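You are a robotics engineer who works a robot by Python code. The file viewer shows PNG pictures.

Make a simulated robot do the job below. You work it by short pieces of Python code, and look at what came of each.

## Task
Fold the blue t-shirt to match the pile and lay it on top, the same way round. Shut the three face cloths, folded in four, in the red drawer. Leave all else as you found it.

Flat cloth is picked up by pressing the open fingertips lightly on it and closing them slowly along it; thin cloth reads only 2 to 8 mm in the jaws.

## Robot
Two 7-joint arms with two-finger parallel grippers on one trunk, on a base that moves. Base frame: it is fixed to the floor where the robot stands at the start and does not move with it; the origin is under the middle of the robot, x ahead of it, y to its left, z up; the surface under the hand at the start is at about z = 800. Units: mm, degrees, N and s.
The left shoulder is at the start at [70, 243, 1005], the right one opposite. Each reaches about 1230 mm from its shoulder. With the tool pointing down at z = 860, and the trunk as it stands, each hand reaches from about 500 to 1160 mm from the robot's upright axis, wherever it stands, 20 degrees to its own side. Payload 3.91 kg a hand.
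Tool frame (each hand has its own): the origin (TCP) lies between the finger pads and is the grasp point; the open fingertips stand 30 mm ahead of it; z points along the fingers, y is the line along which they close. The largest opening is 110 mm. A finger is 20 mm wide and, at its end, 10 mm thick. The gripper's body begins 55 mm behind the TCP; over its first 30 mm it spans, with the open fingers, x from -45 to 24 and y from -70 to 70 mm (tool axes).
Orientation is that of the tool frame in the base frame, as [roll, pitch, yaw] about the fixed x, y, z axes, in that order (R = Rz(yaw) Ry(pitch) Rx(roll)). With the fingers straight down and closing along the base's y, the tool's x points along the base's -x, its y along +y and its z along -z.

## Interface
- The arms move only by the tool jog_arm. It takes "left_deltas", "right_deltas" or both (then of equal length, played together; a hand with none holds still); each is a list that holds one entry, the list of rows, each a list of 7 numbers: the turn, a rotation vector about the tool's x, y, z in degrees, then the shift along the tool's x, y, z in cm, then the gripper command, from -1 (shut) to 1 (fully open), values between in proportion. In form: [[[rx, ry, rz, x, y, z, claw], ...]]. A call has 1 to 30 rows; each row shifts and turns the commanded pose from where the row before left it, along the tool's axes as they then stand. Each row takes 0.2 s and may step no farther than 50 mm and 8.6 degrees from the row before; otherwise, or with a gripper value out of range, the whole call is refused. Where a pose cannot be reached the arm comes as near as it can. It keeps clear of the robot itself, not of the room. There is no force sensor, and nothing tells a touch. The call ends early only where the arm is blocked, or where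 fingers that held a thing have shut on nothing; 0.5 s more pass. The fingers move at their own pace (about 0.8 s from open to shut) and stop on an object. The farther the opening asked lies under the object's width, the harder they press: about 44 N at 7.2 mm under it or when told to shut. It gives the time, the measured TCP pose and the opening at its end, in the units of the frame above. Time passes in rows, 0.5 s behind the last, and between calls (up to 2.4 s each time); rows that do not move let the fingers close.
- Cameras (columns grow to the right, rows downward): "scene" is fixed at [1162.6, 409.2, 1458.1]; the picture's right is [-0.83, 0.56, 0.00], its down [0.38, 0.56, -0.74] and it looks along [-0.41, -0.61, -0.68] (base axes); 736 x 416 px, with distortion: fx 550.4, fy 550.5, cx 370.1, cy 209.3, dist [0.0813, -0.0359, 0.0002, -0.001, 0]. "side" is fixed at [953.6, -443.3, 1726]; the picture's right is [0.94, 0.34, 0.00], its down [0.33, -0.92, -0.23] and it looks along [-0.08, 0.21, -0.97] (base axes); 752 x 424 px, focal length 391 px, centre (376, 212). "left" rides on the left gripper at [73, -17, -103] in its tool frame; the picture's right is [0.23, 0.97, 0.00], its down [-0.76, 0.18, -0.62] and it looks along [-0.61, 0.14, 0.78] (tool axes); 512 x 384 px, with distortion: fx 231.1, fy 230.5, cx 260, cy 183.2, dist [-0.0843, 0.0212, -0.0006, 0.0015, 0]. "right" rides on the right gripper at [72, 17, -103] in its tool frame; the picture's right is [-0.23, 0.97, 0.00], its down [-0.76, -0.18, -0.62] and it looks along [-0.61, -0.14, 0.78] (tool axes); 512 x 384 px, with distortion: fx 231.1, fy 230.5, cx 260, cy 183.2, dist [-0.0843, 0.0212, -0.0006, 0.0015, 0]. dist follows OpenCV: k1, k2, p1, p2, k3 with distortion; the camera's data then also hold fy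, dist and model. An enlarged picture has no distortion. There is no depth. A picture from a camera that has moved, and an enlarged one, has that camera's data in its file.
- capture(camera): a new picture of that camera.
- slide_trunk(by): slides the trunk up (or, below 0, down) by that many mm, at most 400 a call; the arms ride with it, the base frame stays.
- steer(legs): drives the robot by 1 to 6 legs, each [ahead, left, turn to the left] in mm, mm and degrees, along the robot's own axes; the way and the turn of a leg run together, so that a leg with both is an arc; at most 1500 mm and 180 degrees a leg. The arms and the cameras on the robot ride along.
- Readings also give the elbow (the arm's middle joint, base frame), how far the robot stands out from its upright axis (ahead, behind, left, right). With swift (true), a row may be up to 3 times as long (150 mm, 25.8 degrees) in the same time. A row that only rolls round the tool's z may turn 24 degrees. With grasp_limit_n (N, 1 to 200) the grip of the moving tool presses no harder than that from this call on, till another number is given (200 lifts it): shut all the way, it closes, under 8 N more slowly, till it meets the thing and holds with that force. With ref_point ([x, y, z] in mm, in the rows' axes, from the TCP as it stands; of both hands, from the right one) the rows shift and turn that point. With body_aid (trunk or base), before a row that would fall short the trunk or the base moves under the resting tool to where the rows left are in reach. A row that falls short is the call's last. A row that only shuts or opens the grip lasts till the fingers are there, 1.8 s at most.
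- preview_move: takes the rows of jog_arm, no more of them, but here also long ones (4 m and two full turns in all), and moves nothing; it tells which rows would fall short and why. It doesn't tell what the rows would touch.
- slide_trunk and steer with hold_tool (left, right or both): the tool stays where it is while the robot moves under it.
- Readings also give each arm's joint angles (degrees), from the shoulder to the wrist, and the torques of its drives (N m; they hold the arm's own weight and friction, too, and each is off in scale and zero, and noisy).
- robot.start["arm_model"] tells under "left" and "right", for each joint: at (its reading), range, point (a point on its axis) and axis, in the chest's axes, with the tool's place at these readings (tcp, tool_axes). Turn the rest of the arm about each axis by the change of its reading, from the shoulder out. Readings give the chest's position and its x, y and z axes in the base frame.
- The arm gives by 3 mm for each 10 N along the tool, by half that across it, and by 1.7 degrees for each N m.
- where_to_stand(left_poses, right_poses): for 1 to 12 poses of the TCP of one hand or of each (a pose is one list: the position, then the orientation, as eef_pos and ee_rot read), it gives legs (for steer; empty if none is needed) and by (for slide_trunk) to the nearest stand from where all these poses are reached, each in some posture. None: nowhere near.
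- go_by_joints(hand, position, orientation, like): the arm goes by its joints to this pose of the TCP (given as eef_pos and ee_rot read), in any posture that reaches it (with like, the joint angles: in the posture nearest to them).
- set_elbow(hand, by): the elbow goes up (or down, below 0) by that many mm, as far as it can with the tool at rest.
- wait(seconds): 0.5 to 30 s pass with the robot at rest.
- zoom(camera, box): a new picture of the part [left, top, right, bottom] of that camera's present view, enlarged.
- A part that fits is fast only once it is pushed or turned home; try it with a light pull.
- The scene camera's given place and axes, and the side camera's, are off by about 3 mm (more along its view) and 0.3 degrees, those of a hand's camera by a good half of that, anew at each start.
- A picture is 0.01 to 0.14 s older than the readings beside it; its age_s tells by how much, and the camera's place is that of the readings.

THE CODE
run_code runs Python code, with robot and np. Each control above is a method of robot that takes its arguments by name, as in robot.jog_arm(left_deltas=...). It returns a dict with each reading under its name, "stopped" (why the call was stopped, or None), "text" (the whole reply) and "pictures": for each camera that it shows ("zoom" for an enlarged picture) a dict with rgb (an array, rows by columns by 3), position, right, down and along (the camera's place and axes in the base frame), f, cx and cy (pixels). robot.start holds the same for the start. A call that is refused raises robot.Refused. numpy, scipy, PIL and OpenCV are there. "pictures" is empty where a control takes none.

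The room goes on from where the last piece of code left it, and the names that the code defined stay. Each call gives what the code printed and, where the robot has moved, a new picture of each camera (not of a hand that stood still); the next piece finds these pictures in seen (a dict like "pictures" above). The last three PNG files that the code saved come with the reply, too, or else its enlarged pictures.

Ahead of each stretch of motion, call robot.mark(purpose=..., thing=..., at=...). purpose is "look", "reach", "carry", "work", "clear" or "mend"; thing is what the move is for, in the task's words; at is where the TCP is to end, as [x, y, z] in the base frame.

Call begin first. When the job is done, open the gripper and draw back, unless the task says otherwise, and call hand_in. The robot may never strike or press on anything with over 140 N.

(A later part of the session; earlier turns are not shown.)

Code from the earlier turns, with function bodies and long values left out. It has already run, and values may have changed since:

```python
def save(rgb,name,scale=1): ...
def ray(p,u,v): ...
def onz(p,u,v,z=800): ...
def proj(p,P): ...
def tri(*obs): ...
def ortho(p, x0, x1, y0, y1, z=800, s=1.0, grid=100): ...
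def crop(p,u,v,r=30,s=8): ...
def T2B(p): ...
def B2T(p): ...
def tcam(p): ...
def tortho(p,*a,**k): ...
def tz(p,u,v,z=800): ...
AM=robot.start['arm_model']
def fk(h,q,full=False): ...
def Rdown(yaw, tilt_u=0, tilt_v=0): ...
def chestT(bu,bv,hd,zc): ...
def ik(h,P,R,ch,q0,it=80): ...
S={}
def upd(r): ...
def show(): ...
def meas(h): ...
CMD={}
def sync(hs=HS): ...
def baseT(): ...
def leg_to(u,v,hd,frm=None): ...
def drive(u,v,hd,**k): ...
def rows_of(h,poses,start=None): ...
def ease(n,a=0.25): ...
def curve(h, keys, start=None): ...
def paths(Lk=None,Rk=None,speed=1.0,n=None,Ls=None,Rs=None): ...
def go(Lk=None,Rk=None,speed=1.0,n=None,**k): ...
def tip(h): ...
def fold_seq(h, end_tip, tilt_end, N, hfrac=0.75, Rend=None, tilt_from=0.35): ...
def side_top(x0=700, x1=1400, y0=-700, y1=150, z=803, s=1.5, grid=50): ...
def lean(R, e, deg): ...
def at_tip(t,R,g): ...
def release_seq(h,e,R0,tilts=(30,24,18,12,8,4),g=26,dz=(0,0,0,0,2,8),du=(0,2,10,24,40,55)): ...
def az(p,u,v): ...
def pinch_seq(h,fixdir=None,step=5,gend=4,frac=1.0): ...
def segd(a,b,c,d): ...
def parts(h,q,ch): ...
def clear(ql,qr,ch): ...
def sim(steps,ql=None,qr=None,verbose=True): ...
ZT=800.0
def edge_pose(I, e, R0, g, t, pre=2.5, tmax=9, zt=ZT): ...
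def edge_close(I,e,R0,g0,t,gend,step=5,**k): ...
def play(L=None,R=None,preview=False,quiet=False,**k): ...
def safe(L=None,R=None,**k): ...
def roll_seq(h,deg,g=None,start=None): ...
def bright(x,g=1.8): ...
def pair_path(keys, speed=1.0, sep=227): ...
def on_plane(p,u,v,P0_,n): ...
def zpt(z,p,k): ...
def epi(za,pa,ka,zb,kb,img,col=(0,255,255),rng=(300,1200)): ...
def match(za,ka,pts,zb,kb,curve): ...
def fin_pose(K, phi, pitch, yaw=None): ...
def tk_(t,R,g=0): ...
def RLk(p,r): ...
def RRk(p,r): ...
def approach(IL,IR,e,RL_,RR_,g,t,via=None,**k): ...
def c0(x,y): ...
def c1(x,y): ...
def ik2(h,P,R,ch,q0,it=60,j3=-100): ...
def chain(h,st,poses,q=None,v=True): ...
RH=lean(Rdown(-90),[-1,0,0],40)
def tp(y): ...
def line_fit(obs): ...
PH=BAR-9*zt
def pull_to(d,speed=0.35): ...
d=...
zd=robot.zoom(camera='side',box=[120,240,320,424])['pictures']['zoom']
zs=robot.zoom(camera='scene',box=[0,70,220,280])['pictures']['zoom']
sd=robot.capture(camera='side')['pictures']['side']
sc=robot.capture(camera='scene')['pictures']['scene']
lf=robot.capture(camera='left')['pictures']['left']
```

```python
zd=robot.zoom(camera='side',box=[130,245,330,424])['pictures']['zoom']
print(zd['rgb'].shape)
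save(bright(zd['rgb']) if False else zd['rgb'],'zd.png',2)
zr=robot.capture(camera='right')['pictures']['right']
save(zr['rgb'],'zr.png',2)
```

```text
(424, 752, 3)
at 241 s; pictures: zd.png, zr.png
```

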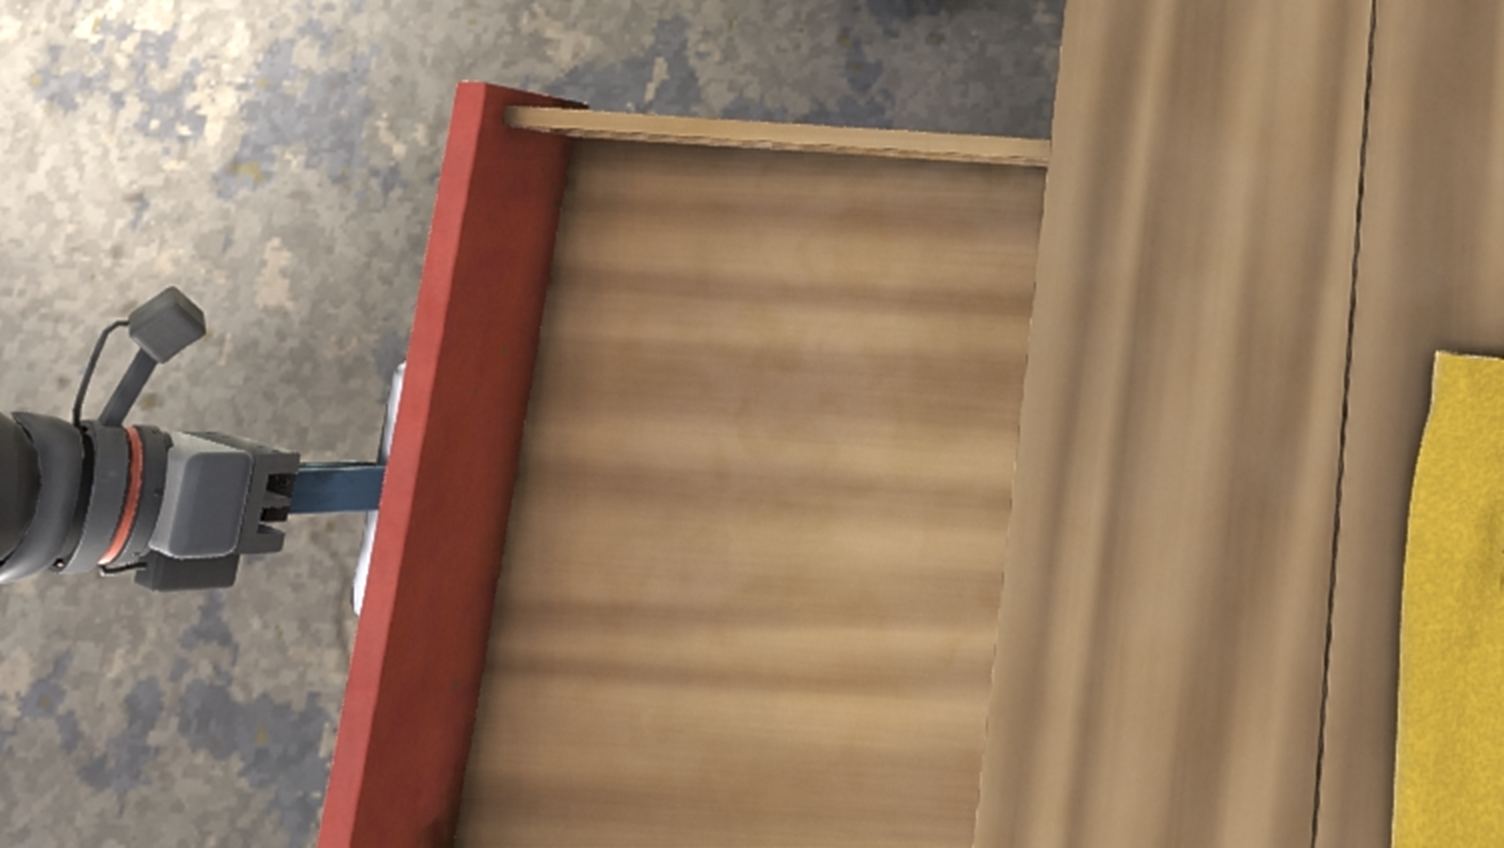

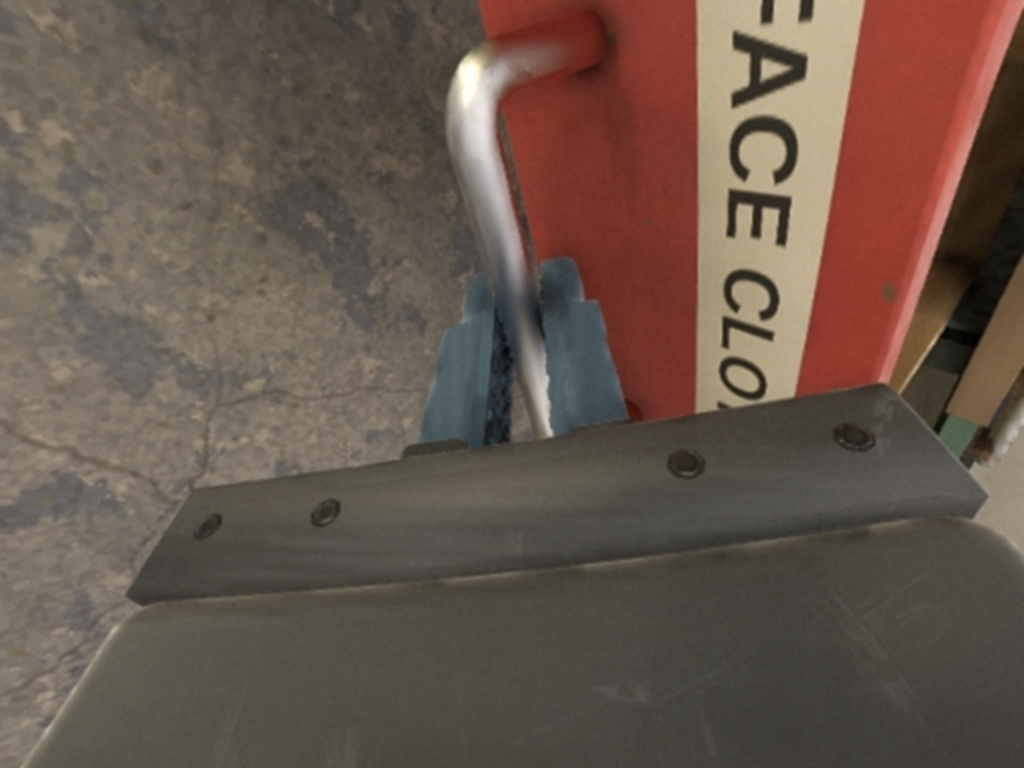

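```python
for zt_ in (750,755,760):
    a=tz(zd,458/2,83/2,zt_);b=tz(zd,485/2,84/2,zt_);a2=tz(zd,318/2,847/2,zt_);b2=tz(zd,351/2,847/2,zt_)
    print('front top z',zt_,a,b,a2,b2)
    for nm,(x,y),u in (('floor L',(571,141),b[0]),('floor mid',(513,490),(b[0]+b2[0])/2),('floor R',(457,845),b2[0]),('wall top out',(510,106),b[0]),('wall top in',(508,125),b[0]),('front bottom',(588,104),b[0])):
        print('   ',nm,on_plane(zd,x/2,y/2,[u,0,0],[1,0,0]).round(1))
```

```text
front top z 750 [ 271.6 -624.5  750. ] [ 285.9 -624.1  750. ] [ 272.7 -990.9  750. ] [ 288.5 -989.9  750. ]
    floor L [ 285.9 -646.3  643.3]
    floor mid [ 287.2 -838.2  644. ]
    floor R [  288.5 -1018.7   641.5]
    wall top out [ 285.9 -632.9  720.1]
    wall top in [ 285.9 -643.   718.6]
    front bottom [ 285.9 -623.7  630. ]
front top z 755 [ 274.3 -624.8  755. ] [ 288.5 -624.4  755. ] [ 275.4 -989.4  755. ] [ 291.1 -988.3  755. ]
    floor L [ 288.5 -646.5  648.8]
    floor mid [ 289.8 -837.4  649.6]
    floor R [  291.1 -1017.    647. ]
    wall top out [ 288.5 -633.2  725.2]
    wall top in [ 288.5 -643.2  723.8]
    front bottom [ 288.5 -624.1  635.6]
front top z 760 [ 277.  -625.2  760. ] [ 291.1 -624.8  760. ] [ 278.  -987.8  760. ] [ 293.7 -986.8  760. ]
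    floor L [ 291.1 -646.7  654.4]
    floor mid [ 292.4 -836.6  655.1]
    floor R [  293.7 -1015.3   652.6]
    wall top out [ 291.1 -633.5  730.4]
    wall top in [ 291.1 -643.5  728.9]
    front bottom [ 291.1 -624.4  641.2]
at 241 s; pictures: none, as the robot has not moved
```

```python
for u in (275,279,283,287):
    print(u,'top',on_plane(zr,1003/2,2/2,[u,0,0],[1,0,0]).round(1),on_plane(zr,880/2,378/2,[u,0,0],[1,0,0]).round(1),'bottom',on_plane(zr,478/2,2/2,[u,0,0],[1,0,0]).round(1),on_plane(zr,535/2,255/2,[u,0,0],[1,0,0]).round(1),
      'side top',on_plane(zd,388/2,465/2,[u-4,0,0],[1,0,0]).round(1))
z2=robot.zoom(camera='right',box=[220,0,512,220])['pictures']['zoom']
save(z2['rgb'],'z2.png',2)
img=side_top(700,1200,-1080,-680,806,2.2,50)
save(img,'top.png',1)
```

```text
275 top [ 275.  -773.5  769.8] [ 275.  -839.3  770.2] bottom [ 275.  -756.7  656.9] [ 275.  -835.8  657. ] side top [ 271.  -816.2  747.8]
279 top [ 279.  -774.   769.2] [ 279.  -842.5  769.6] bottom [ 279.  -756.4  651.4] [ 279.  -838.9  651.6] side top [ 275.  -815.2  755.3]
283 top [ 283.  -774.5  768.5] [ 283.  -845.8  768.9] bottom [ 283.  -756.2  646. ] [ 283.  -842.   646.2] side top [ 279.  -814.2  762.7]
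287 top [ 287.  -775.   767.8] [ 287.  -849.   768.3] bottom [ 287.  -756.   640.6] [ 287.  -845.1  640.7] side top [ 283.  -813.3  770.2]
at 241 s; pictures: z2.png, top.png
```

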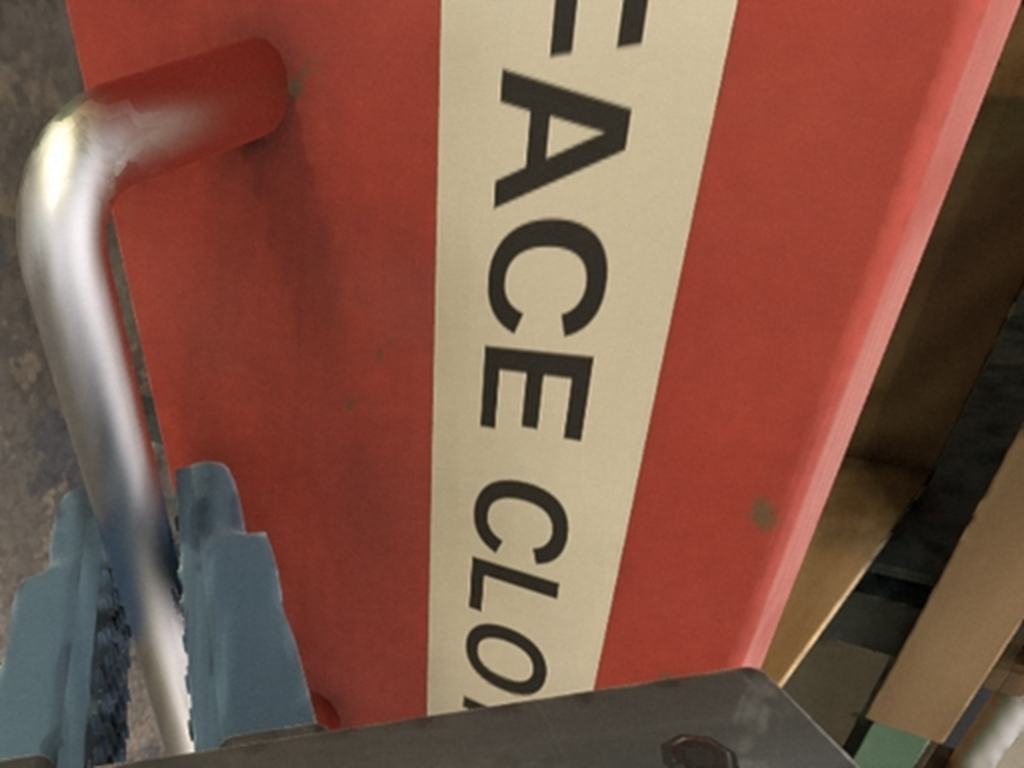

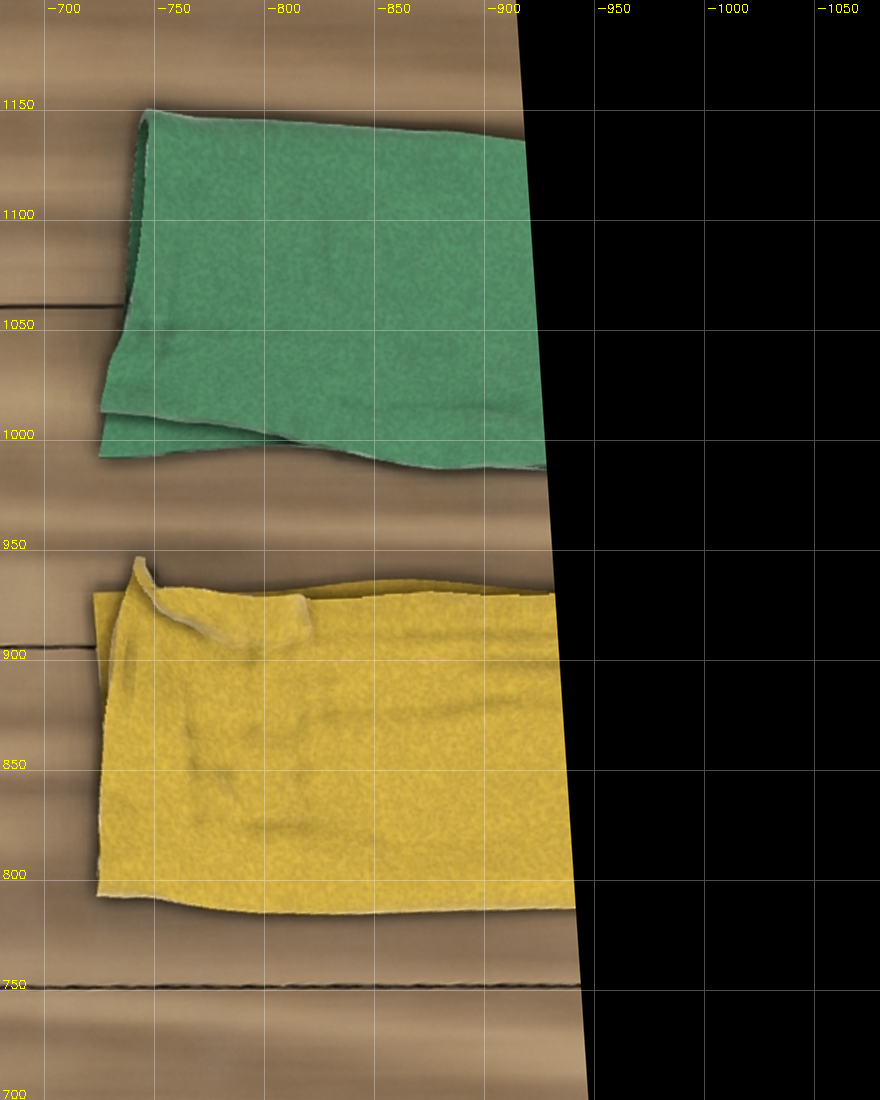

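```python
print(AM['left']['range']); print(ZT)
ZF=661
st=(299.3,-199.7,-70.5,1304.4)
def tp(nm,t,R): 
    P,R,_=at_tip(t,R,0);return (nm,P,R)
for name,u,vt,e,yaw in (('backR',522,-915,[0,1,0],0),('backL',522,-755,[0,-1,0],0),('frontR',390,-915,[0,1,0],0),('frontL',390,-755,[0,-1,0],0),('frontR180',380,-915,[0,1,0],180)):
    print(name)
    e=np.array(e,float);R0=Rdown(yaw)
    chain('left',st,[tp('hov',[862,-874,880],Rdown(0)),tp('pin',[862,-874,806],Rdown(0)),tp('up',[800,-874,950],Rdown(0)),tp('over',np.array([u,vt,900])-e*70,R0),tp('touch',np.array([u,vt,770])-e*70,R0),tp('lay',[u,vt,ZF+20],lean(R0,e,40)),tp('out',np.array([u,vt,ZF+60])+e*70,lean(R0,e,30))])
```

```text
[[-66.0, 170.0], [-23.0, 147.0], [-147.0, 147.0], [2.0, 144.0], [-164.0, 164.0], [-115.0, 115.0], [-172.0, 172.0]]
800.0
backR
  left hov    err 0 margin 41 [  82.   48. -100.   91.  -96.   74.  -65.] [1032. -425. 1242.]
  left pin    err 0 margin 45 [  76.   46. -100.   87.  -99.   70.  -66.] [1021. -434. 1203.]
  left up     err 0 margin 37 [  87.   46. -100.   97.  -94.   78.  -58.] [1027. -440. 1274.]
  left over   err 0 margin 38 [  83.   19. -100.   84.  -96.   77.  -43.] [ 854. -628. 1233.]
  left touch  err 0 margin 39 [  74.   16. -100.   77. -103.   72.  -45.] [ 829. -623. 1149.]
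  left lay    err 18 margin -16 [  58.   28. -101.   97. -162.   55.  -11.] [ 899. -505. 1040.]
  left out    err 0 margin 11 [  61.   32. -100.  107. -153.   63.  -16.] [ 930. -489. 1065.]
backL
  left hov    err 0 margin 41 [  82.   48. -100.   91.  -96.   74.  -65.] [1032. -425. 1242.]
  left pin    err 0 margin 45 [  76.   46. -100.   87.  -99.   70.  -66.] [1021. -434. 1203.]
  left up     err 0 margin 37 [  87.   46. -100.   97.  -94.   78.  -58.] [1027. -440. 1274.]
  left over   err 0 margin 17 [  78.   38. -100.  127. -109.   82.  -18.] [ 980. -499. 1202.]
  left touch  err 0 margin 25 [  65.   36. -100.  119. -121.   79.  -22.] [ 962. -475. 1104.]
  left lay    err 0 margin 19 [  62.   19. -100.   80.  -85.   96.  -46.] [ 840. -569. 1054.]
  left out    err 0 margin 23 [  67.   18. -100.   80.  -88.   92.  -46.] [ 839. -592. 1092.]
frontR
  left hov    err 0 margin 41 [  82.   48. -100.   91.  -96.   74.  -65.] [1032. -425. 1242.]
  left pin    err 0 margin 45 [  76.   46. -100.   87.  -99.   70.  -66.] [1021. -434. 1203.]
  left up     err 0 margin 37 [  87.   46. -100.   97.  -94.   78.  -58.] [1027. -440. 1274.]
  left over   err 0 margin 31 [  82.    8. -100.   82.  -96.   78.  -35.] [ 769. -675. 1226.]
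  left touch  err 0 margin 29 [  73.    6. -100.   74. -104.   74.  -38.] [ 744. -663. 1136.]
  left lay    err 22 margin -20 [  59.   17. -104.   95. -162.   62.   -5.] [ 812. -568. 1023.]
  left out    err 0 margin 9 [  59.   20. -100.  105. -155.   71.  -11.] [ 840. -551. 1029.]
frontL
  left hov    err 0 margin 41 [  82.   48. -100.   91.  -96.   74.  -65.] [1032. -425. 1242.]
  left pin    err 0 margin 45 [  76.   46. -100.   87.  -99.   70.  -66.] [1021. -434. 1203.]
  left up     err 0 margin 37 [  87.   46. -100.   97.  -94.   78.  -58.] [1027. -440. 1274.]
  left over   err 0 margin 20 [  77.   22. -101.  124. -109.   84.   -6.] [ 879. -599. 1183.]
  left touch  err 0 margin 28 [  63.   23. -100.  116. -122.   84.  -12.] [ 867. -554. 1065.]
  left lay    err 0 margin 20 [  60.    9. -100.   77.  -84.   95.  -39.] [ 755. -607. 1033.]
  left out    err 0 margin 24 [  65.    8. -100.   77.  -88.   91.  -39.] [ 754. -632. 1074.]
frontR180
  left hov    err 0 margin 41 [  82.   48. -100.   91.  -96.   74.  -65.] [1032. -425. 1242.]
  left pin    err 0 margin 45 [  76.   46. -100.   87.  -99.   70.  -66.] [1021. -434. 1203.]
  left up     err 0 margin 37 [  87.   46. -100.   97.  -94.   78.  -58.] [1027. -440. 1274.]
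  left over   err 0 margin 27 [  82.    8. -100.   81.  -96.   78.  145.] [ 761. -678. 1224.]
  left touch  err 0 margin 29 [  72.    6. -100.   74. -104.   74.  142.] [ 737. -665. 1135.]
  left lay    err 27 margin -25 [  56.   16. -100.   94. -162.   63.  170.] [ 804. -555. 1001.]
  left out    err 0 margin 3 [  58.   19. -100.  104. -155.   72.  169.] [ 833. -552. 1022.]
at 241 s; pictures: none, as the robot has not moved
```

```python
q=np.array(S['left_joint angles']);p,r,pts,axs=fk('left',q,True);print('wrist-tcp',[round(np.linalg.norm(p-x)) for x in pts[3:]])
R0=Rdown(0)
robot.mark(purpose='reach',thing='yellow face cloth',at=T2B([866,-874,836]).tolist())
L,_=paths([at_tip([900,-760,960],Rdown(4),70),at_tip([866,-874,870],R0,80)],speed=0.9)
safe(L)
lf=robot.capture(camera='left')['pictures']['left']
save(tortho(lf,760,1180,-1080,-680,807,2,50),'o.png',1)
```

```text
wrist-tcp [552, 403, 190, 135]
11 rows: every row is in reach
left T [ 866.8 -874.1  900. ] rot [-180.0, -0.2, -164.1] gap 79.7 elbowT [1030.3 -433.8 1293. ] q [90.3, 47.0, -113.0, 92.1, -90.9, 66.7, -64.2]
right T [ 234.7 -834.9  696.8] rot [139.7, 0.3, 106.4] gap 11.8 elbowT [-209.4 -792.  1233. ] q [82.0, 55.4, -138.4, 109.2, -124.0, 1.3, -88.3]
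base T [ 299.2 -199.8] -70.5 chest z 1304.9 stopped None t 243.7
left meas-cmd [ 0.8 -0.1  0. ] [ 0.   0.2 -0.1] tq [31.0, -1.05, 16.78, -1.32, 0.31, -0.31, -0.32]
at 244 s; pictures: scene, left, side, o.png
```

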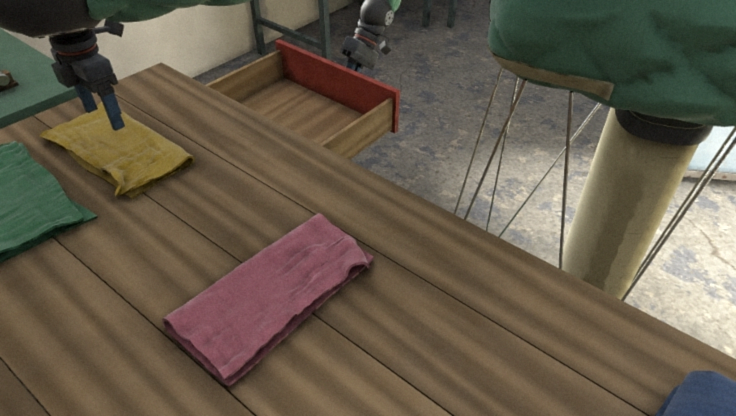

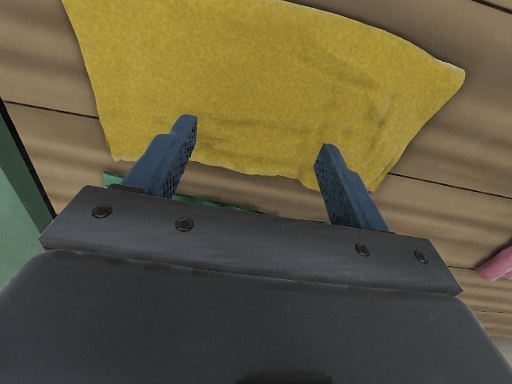

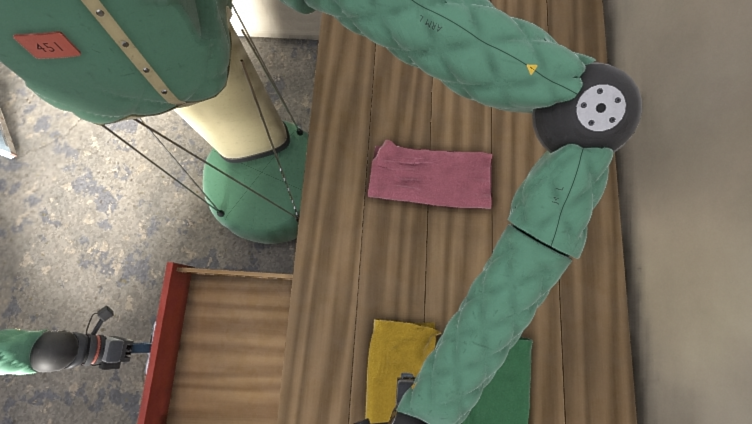

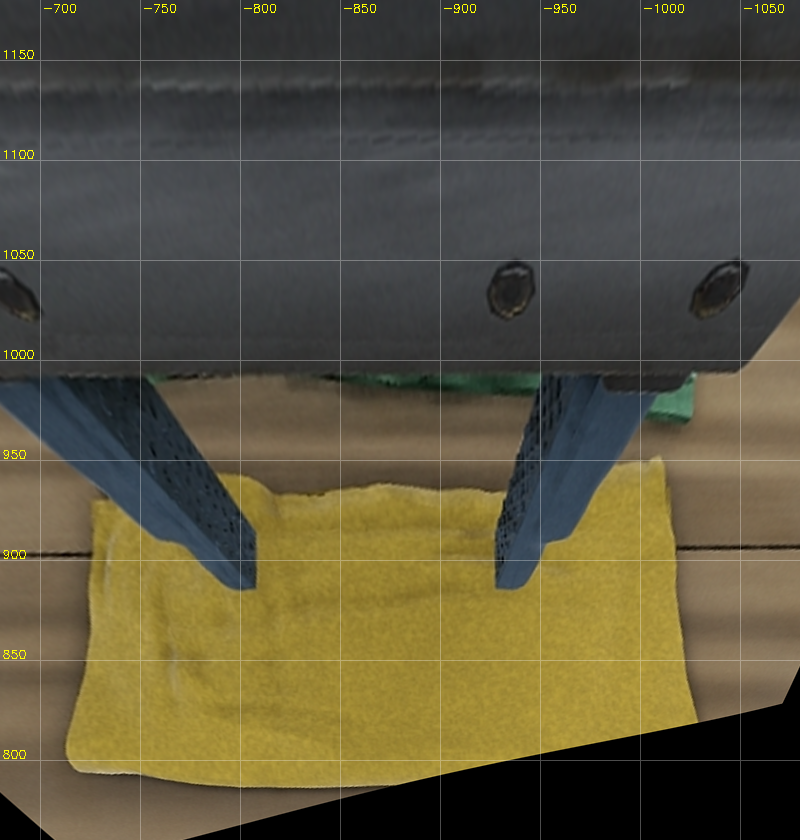

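```python
robot.mark(purpose='reach',thing='yellow face cloth',at=T2B([862,-872.5,835]).tolist())
L,_=paths([at_tip([861.5,-872.5,825],R0,80),at_tip([861.5,-872.5,805],R0,80)],speed=0.45)
play(L)
L=pinch_seq('left',step=7,gend=10)
print([round(x[2]) for x in L])
play(L)
z=robot.zoom(camera='scene',box=[20,70,260,230])['pictures']['zoom'];save(z['rgb'],'z.png',1.5)
```

```text
left T [ 862.2 -872.4  837.2] rot [-180.0, -0.2, -164.1] gap 79.7 elbowT [1022.6 -446.2 1260. ] q [85.6, 45.2, -113.4, 89.3, -93.4, 63.1, -63.9]
right T [ 234.4 -835.   696.8] rot [139.8, 0.4, 106.4] gap 11.8 elbowT [-208.4 -792.2 1233. ] q [82.0, 55.4, -138.5, 109.2, -124.0, 1.3, -88.3]
base T [ 299.3 -199.7] -70.5 chest z 1305.1 stopped None t 245.0
left meas-cmd [0.7 0.1 2.2] [ 0.   0.2 -0.1] tq [28.92, -0.4, 12.81, -0.1, 0.27, -0.65, -0.13]
[73, 66, 59, 52, 45, 38, 31, 24, 17, 0, 0]
left T [ 861.9 -873.2  838.4] rot [-179.5, 0.2, -164.2] gap 10.8 elbowT [1022.1 -448.1 1265. ] q [86.7, 45.0, -114.7, 89.6, -93.3, 62.2, -63.5]
right T [ 234.  -834.9  697. ] rot [139.7, 0.4, 106.4] gap 11.8 elbowT [-209.7 -792.9 1233. ] q [82.3, 55.4, -138.7, 109.3, -123.9, 1.3, -88.2]
base T [ 299.3 -199.7] -70.5 chest z 1303.4 stopped None t 249.1
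left meas-cmd [ 0.4 -0.7  3.4] [-0.5 -0.2 -0.2] tq [28.92, 0.84, 9.18, -0.68, 0.44, 0.33, -0.27]
at 249 s; pictures: scene, left, side, z.png
```

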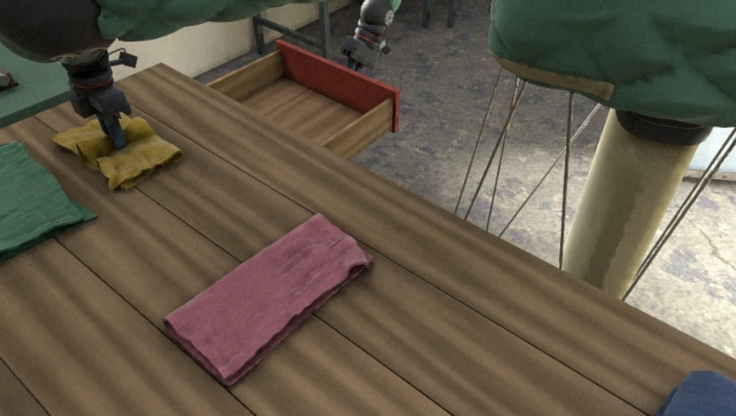

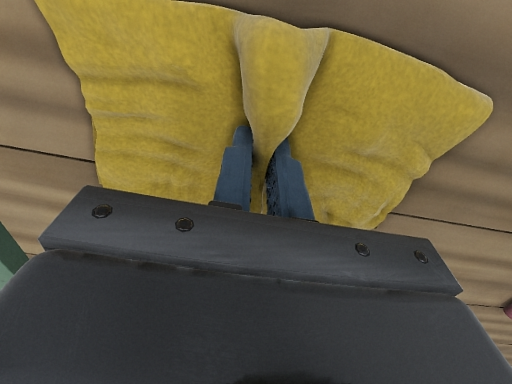

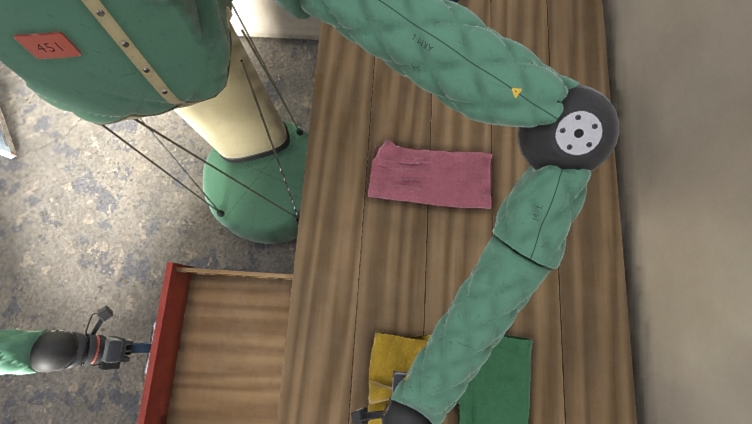

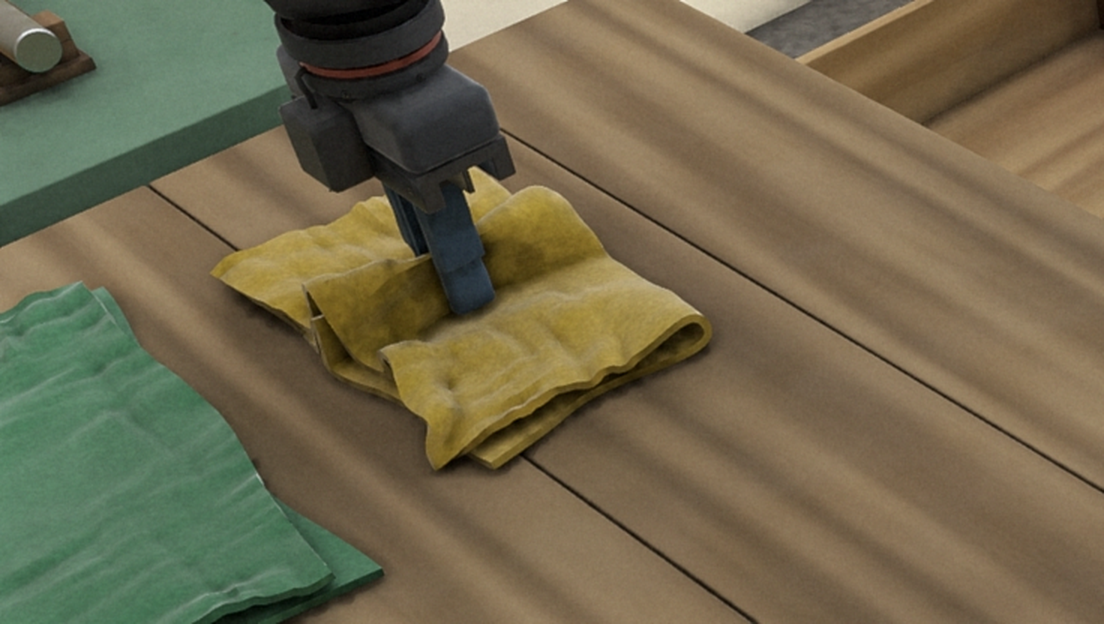

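```python
robot.mark(purpose='work',thing='yellow face cloth',at=T2B([845,-868,985]).tolist())
L,_=paths([at_tip([861.5,-872.5,870],R0,0),at_tip([856,-871,925],R0,0),at_tip([845,-868,955],R0,0)],speed=0.45)
safe(L)
z=robot.zoom(camera='scene',box=[0,20,260,210])['pictures']['zoom'];save(z['rgb'],'z.png',1.5)
```

```text
8 rows: every row is in reach
left T [ 845.6 -868.1  985.6] rot [-179.8, 0.1, -164.2] gap 10.8 elbowT [1037.4 -420.2 1330. ] q [95.4, 48.6, -110.9, 97.5, -89.2, 72.4, -61.4]
right T [ 233.8 -835.   697.1] rot [139.8, 0.4, 106.4] gap 11.8 elbowT [-209.4 -792.  1233. ] q [81.9, 55.4, -138.5, 109.1, -124.0, 1.3, -88.3]
base T [ 299.3 -199.7] -70.5 chest z 1306.0 stopped None t 251.1
left meas-cmd [ 0.6 -0.1  0.6] [-0.2 -0.1 -0.2] tq [31.71, -2.71, 15.92, -2.23, 0.23, -0.1, -0.34]
at 252 s; pictures: scene, left, side, z.png
```

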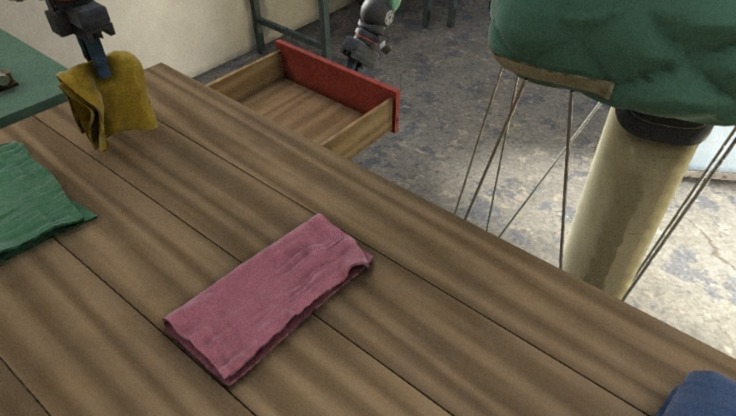

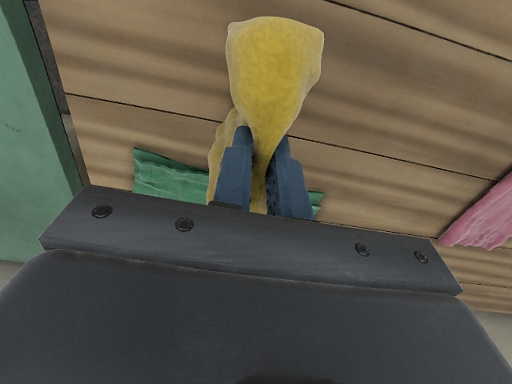

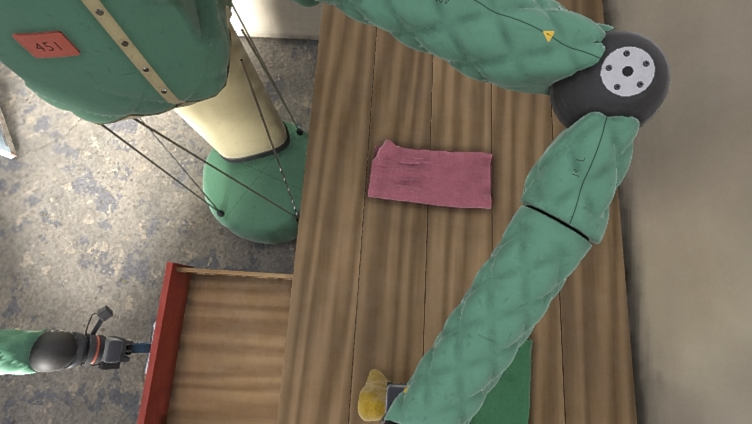

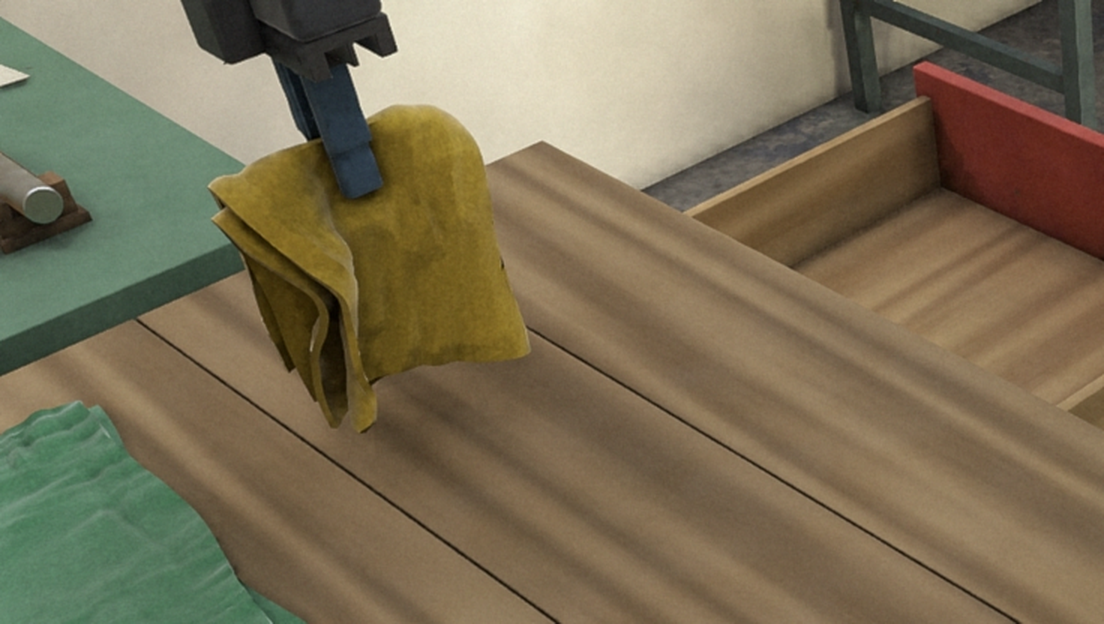

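```python
s=1.5
for nm,(x,y),P_,n_ in (('front top in corner',(917,66),[301,0,0],[1,0,0]),('wall top',(930,101),[301,0,0],[1,0,0]),('floor corner',(943,188),[301,0,0],[1,0,0]),('floor/front',(1103,262),[301,0,0],[1,0,0]),('floor/wall',(795,268),[0,-1023,0],[0,1,0]),('table corner',(543,142),[0,0,800],[0,0,1]),
  ('tip',(362,195),[0,-853,0],[0,1,0]),('near bottom',(528,352),[0,-850,0],[0,1,0]),('far bottom',(362,432),[0,-835,0],[0,1,0]),('far bottom',(362,432),[905,0,0],[1,0,0]),('shoulder',(210,187),[0,-868,0],[0,1,0]),('other half',(288,372),[0,-890,0],[0,1,0])):
    print(nm,on_plane(z,x/s,y/s,P_,n_).round(1))
z3=robot.zoom(camera='side',box=[320,340,470,424])['pictures']['zoom'];save(z3['rgb'],'z3.png',1.3)
z4=robot.zoom(camera='scene',box=[30,30,190,160])['pictures']['zoom'];save(z4['rgb'],'z4.png',1.5)
```

```text
front top in corner [  301.  -1039.    769.2]
wall top [  301.  -1027.8   741.6]
floor corner [  301.  -1024.1   661.7]
floor/front [ 301.  -835.9  662.3]
floor/wall [  467.2 -1023.    661.1]
table corner [  606.  -1110.4   800. ]
tip [ 852.6 -853.   956.9]
near bottom [ 790.  -850.   823.7]
far bottom [ 905.7 -835.   836.7]
far bottom [ 905.  -836.9  835.3]
shoulder [ 919.7 -868.   985.1]
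other half [ 912.2 -890.   856.4]
at 254 s; pictures: z3.png, z4.png
```

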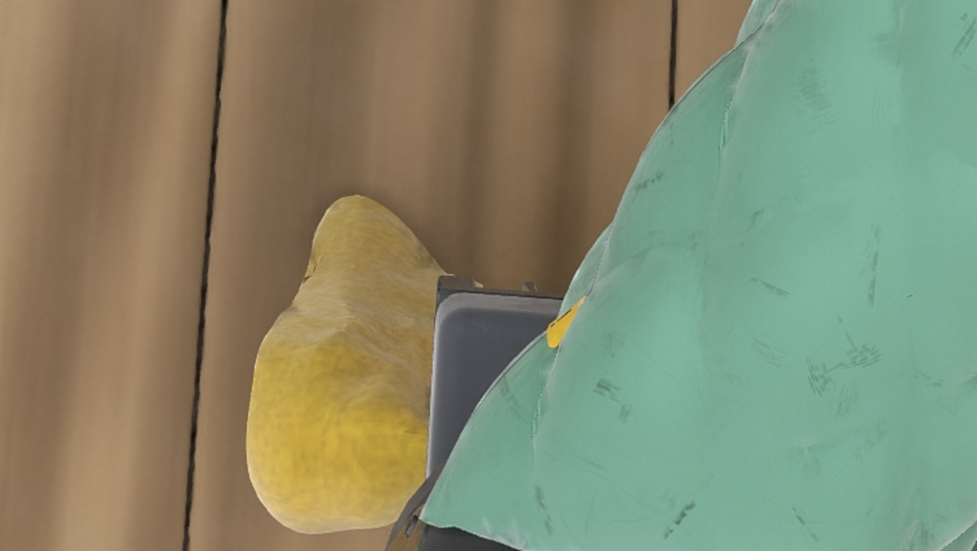

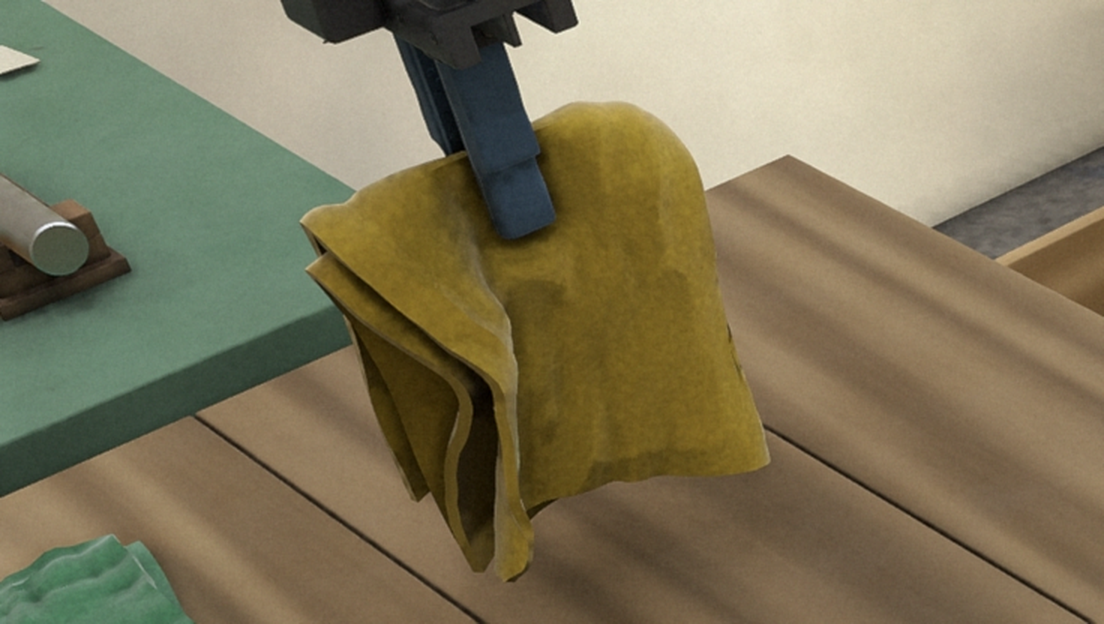

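```python
ZF=661.5
U=523;e=np.array([0,-1.,0])
keys=[at_tip([680,-790,958],R0,0),at_tip([560,-738,945],R0,0),at_tip([U-3,-720,895],R0,0),at_tip([U,-702,845],R0,0),at_tip([U,-684,800],R0,0)]
lay=[at_tip([U,-700,778],lean(R0,e,6),0),at_tip([U,-735,758],lean(R0,e,18),0),at_tip([U,-770,722],lean(R0,e,30),0),at_tip([U,-794,ZF+20],lean(R0,e,40),0)]
chain('left',st,[(str(i),k[0],k[1]) for i,k in enumerate(keys+lay)])
robot.mark(purpose='carry',thing='yellow face cloth',at=T2B(lay[-1][0]).tolist())
L,_=paths(keys,speed=0.6)
safe(L)
z=robot.zoom(camera='scene',box=[180,10,440,190])['pictures']['zoom'];save(z['rgb'],'z.png',1.5)
z3=robot.zoom(camera='side',box=[150,240,350,400])['pictures']['zoom'];save(z3['rgb'],'z3.png',1.5)
```

```text
left 0      err 0 margin 30 [  87.   46. -100.  114.  -97.   79.  -41.] [1027. -442. 1274.]
  left 1      err 0 margin 22 [  84.   39. -100.  122. -101.   81.  -25.] [ 990. -497. 1253.]
  left 2      err 0 margin 22 [  78.   35. -100.  122. -107.   81.  -20.] [ 968. -515. 1205.]
  left 3      err 0 margin 22 [  73.   36. -100.  122. -113.   81.  -21.] [ 970. -497. 1162.]
  left 4      err 0 margin 23 [  67.   37. -100.  121. -118.   80.  -21.] [ 968. -479. 1124.]
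  left 5      err 0 margin 29 [  67.   35. -100.  115. -112.   81.  -25.] [ 953. -495. 1116.]
  left 6      err 0 margin 30 [  68.   29. -100.  103.  -99.   85.  -33.] [ 919. -532. 1111.]
  left 7      err 0 margin 25 [  66.   23. -100.   88.  -90.   90.  -42.] [ 870. -566. 1090.]
  left 8      err 0 margin 18 [  63.   16. -100.   74.  -84.   97.  -49.] [ 817. -588. 1059.]
18 rows: every row is in reach
left T [ 523.5 -684.6  830.2] rot [179.9, -0.1, -164.1] gap 10.8 elbowT [ 955.9 -537.3 1234. ] q [83.3, 33.0, -118.2, 122.7, -113.8, 67.0, -13.4]
right T [ 233.1 -835.   697.4] rot [139.7, 0.3, 106.4] gap 11.8 elbowT [-208.4 -792.2 1234. ] q [82.2, 55.4, -138.6, 109.2, -124.0, 1.3, -88.3]
base T [ 299.2 -199.7] -70.5 chest z 1305.2 stopped None t 258.1
left meas-cmd [ 0.5 -0.6  0.2] [ 0.1  0.1 -0.1] tq [27.39, 0.88, 13.98, 8.14, 0.22, -0.28, -0.41]
at 259 s; pictures: scene, left, side, z.png, z3.png
```

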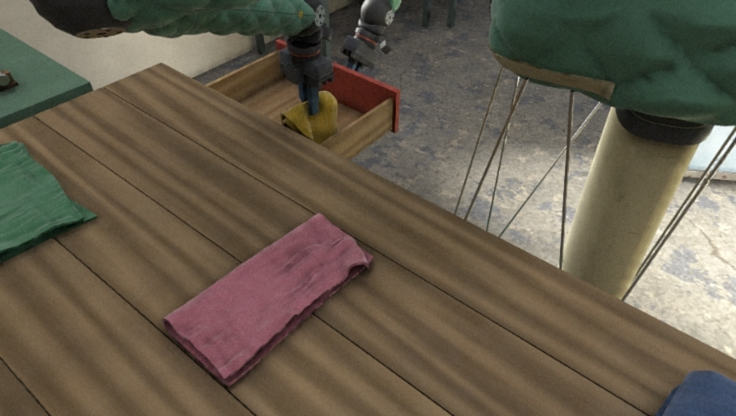

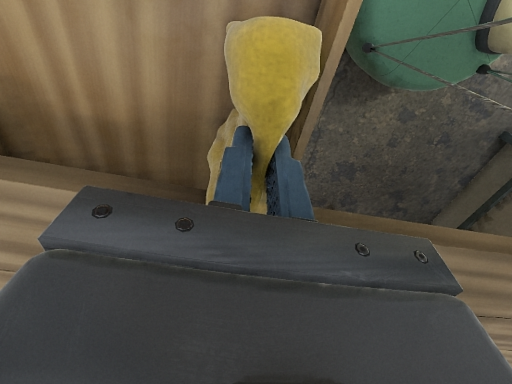

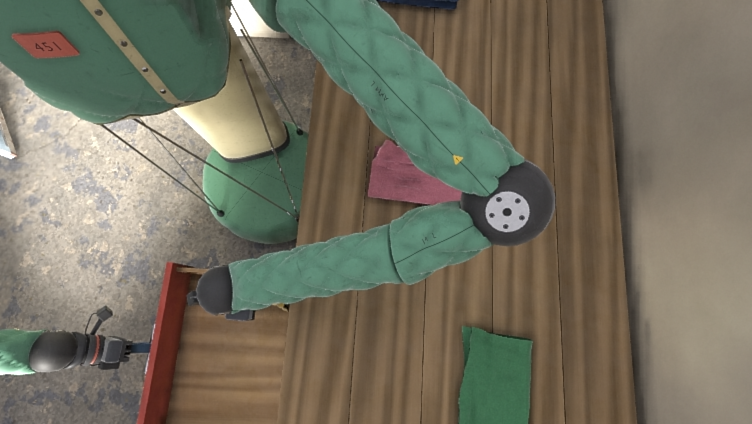

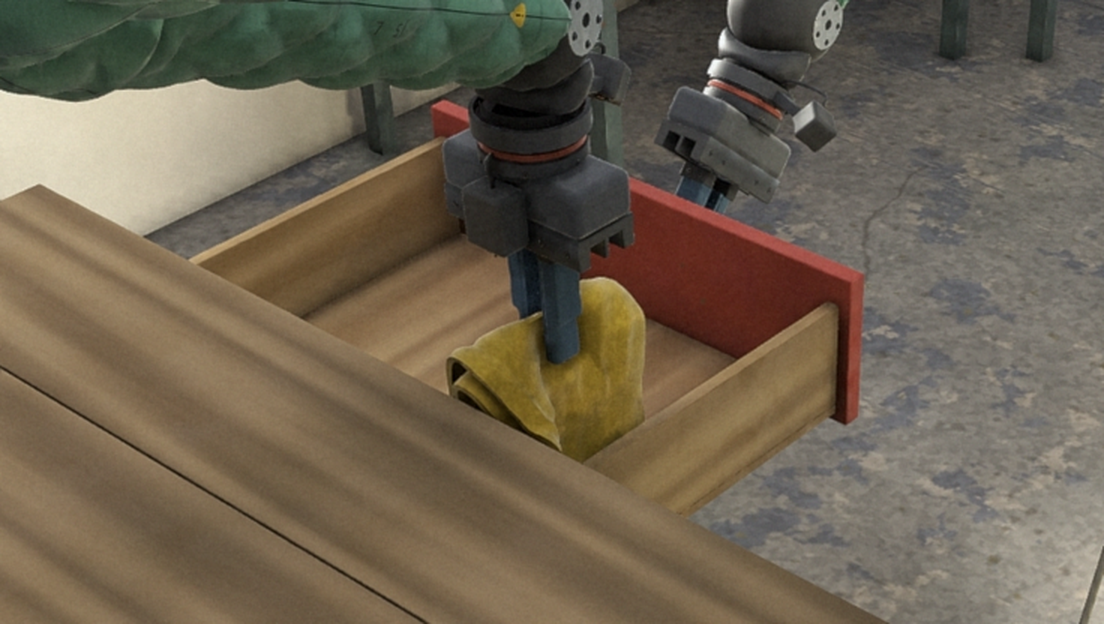

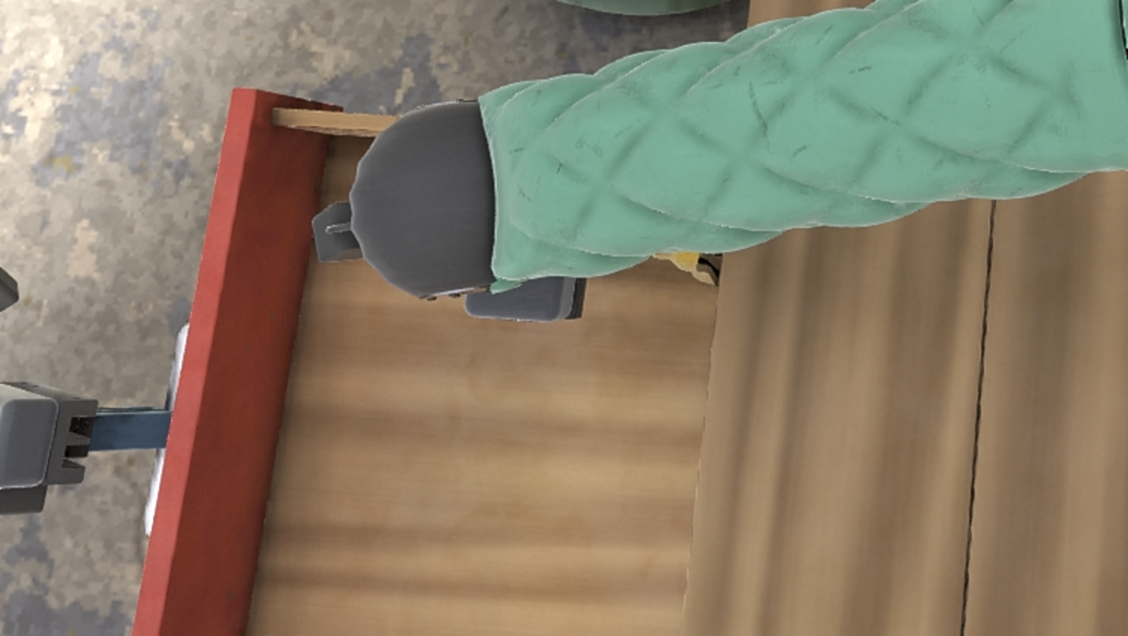

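```python
lay=[at_tip([U,-692,778],lean(R0,e,3),0),at_tip([U,-725,767],lean(R0,e,10),0),at_tip([U,-770,756],lean(R0,e,21),0),at_tip([U,-808,726],lean(R0,e,32),0),at_tip([U,-828,ZF+21],lean(R0,e,40),0)]
chain('left',st,[(str(i),k[0],k[1]) for i,k in enumerate(lay)])
robot.mark(purpose='carry',thing='yellow face cloth',at=T2B(lay[-1][0]).tolist())
L,_=paths(lay,speed=0.45)
safe(L)
z=robot.zoom(camera='scene',box=[180,10,440,190])['pictures']['zoom'];save(z['rgb'],'z.png',1.5)
z3=robot.zoom(camera='side',box=[150,250,350,410])['pictures']['zoom'];save(z3['rgb'],'z3.png',1.5)
```

```text
left 0      err 0 margin 26 [  66.   36. -100.  118. -116.   80.  -23.] [ 959. -486. 1113.]
  left 1      err 0 margin 34 [  67.   32. -100.  110. -107.   81.  -29.] [ 937. -513. 1114.]
  left 2      err 0 margin 29 [  68.   26. -100.   97.  -95.   86.  -37.] [ 898. -554. 1114.]
  left 3      err 0 margin 23 [  67.   19. -100.   81.  -87.   92.  -46.] [ 846. -588. 1095.]
  left 4      err 0 margin 17 [  64.   13. -100.   67.  -84.   98.  -53.] [ 793. -605. 1063.]
12 rows: every row is in reach
left T [ 523.6 -847.3  705.7] rot [140.0, 0.0, -163.9] gap 10.2 elbowT [ 793.3 -636.3 1129. ] q [72.4, 12.1, -114.8, 70.1, -71.6, 88.4, -53.2]
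right T [ 232.9 -835.   697.5] rot [139.7, 0.3, 106.4] gap 11.8 elbowT [-210.4 -791.7 1233. ] q [82.1, 55.6, -138.4, 109.4, -124.1, 1.6, -88.3]
base T [ 299.3 -199.7] -70.5 chest z 1304.9 stopped None t 261.8
left meas-cmd [0.6 0.  0.2] [0.  0.  0.1] tq [35.89, -0.14, 12.49, 2.02, 0.71, 0.62, -0.18]
at 262 s; pictures: scene, left, side, z.png, z3.png
```

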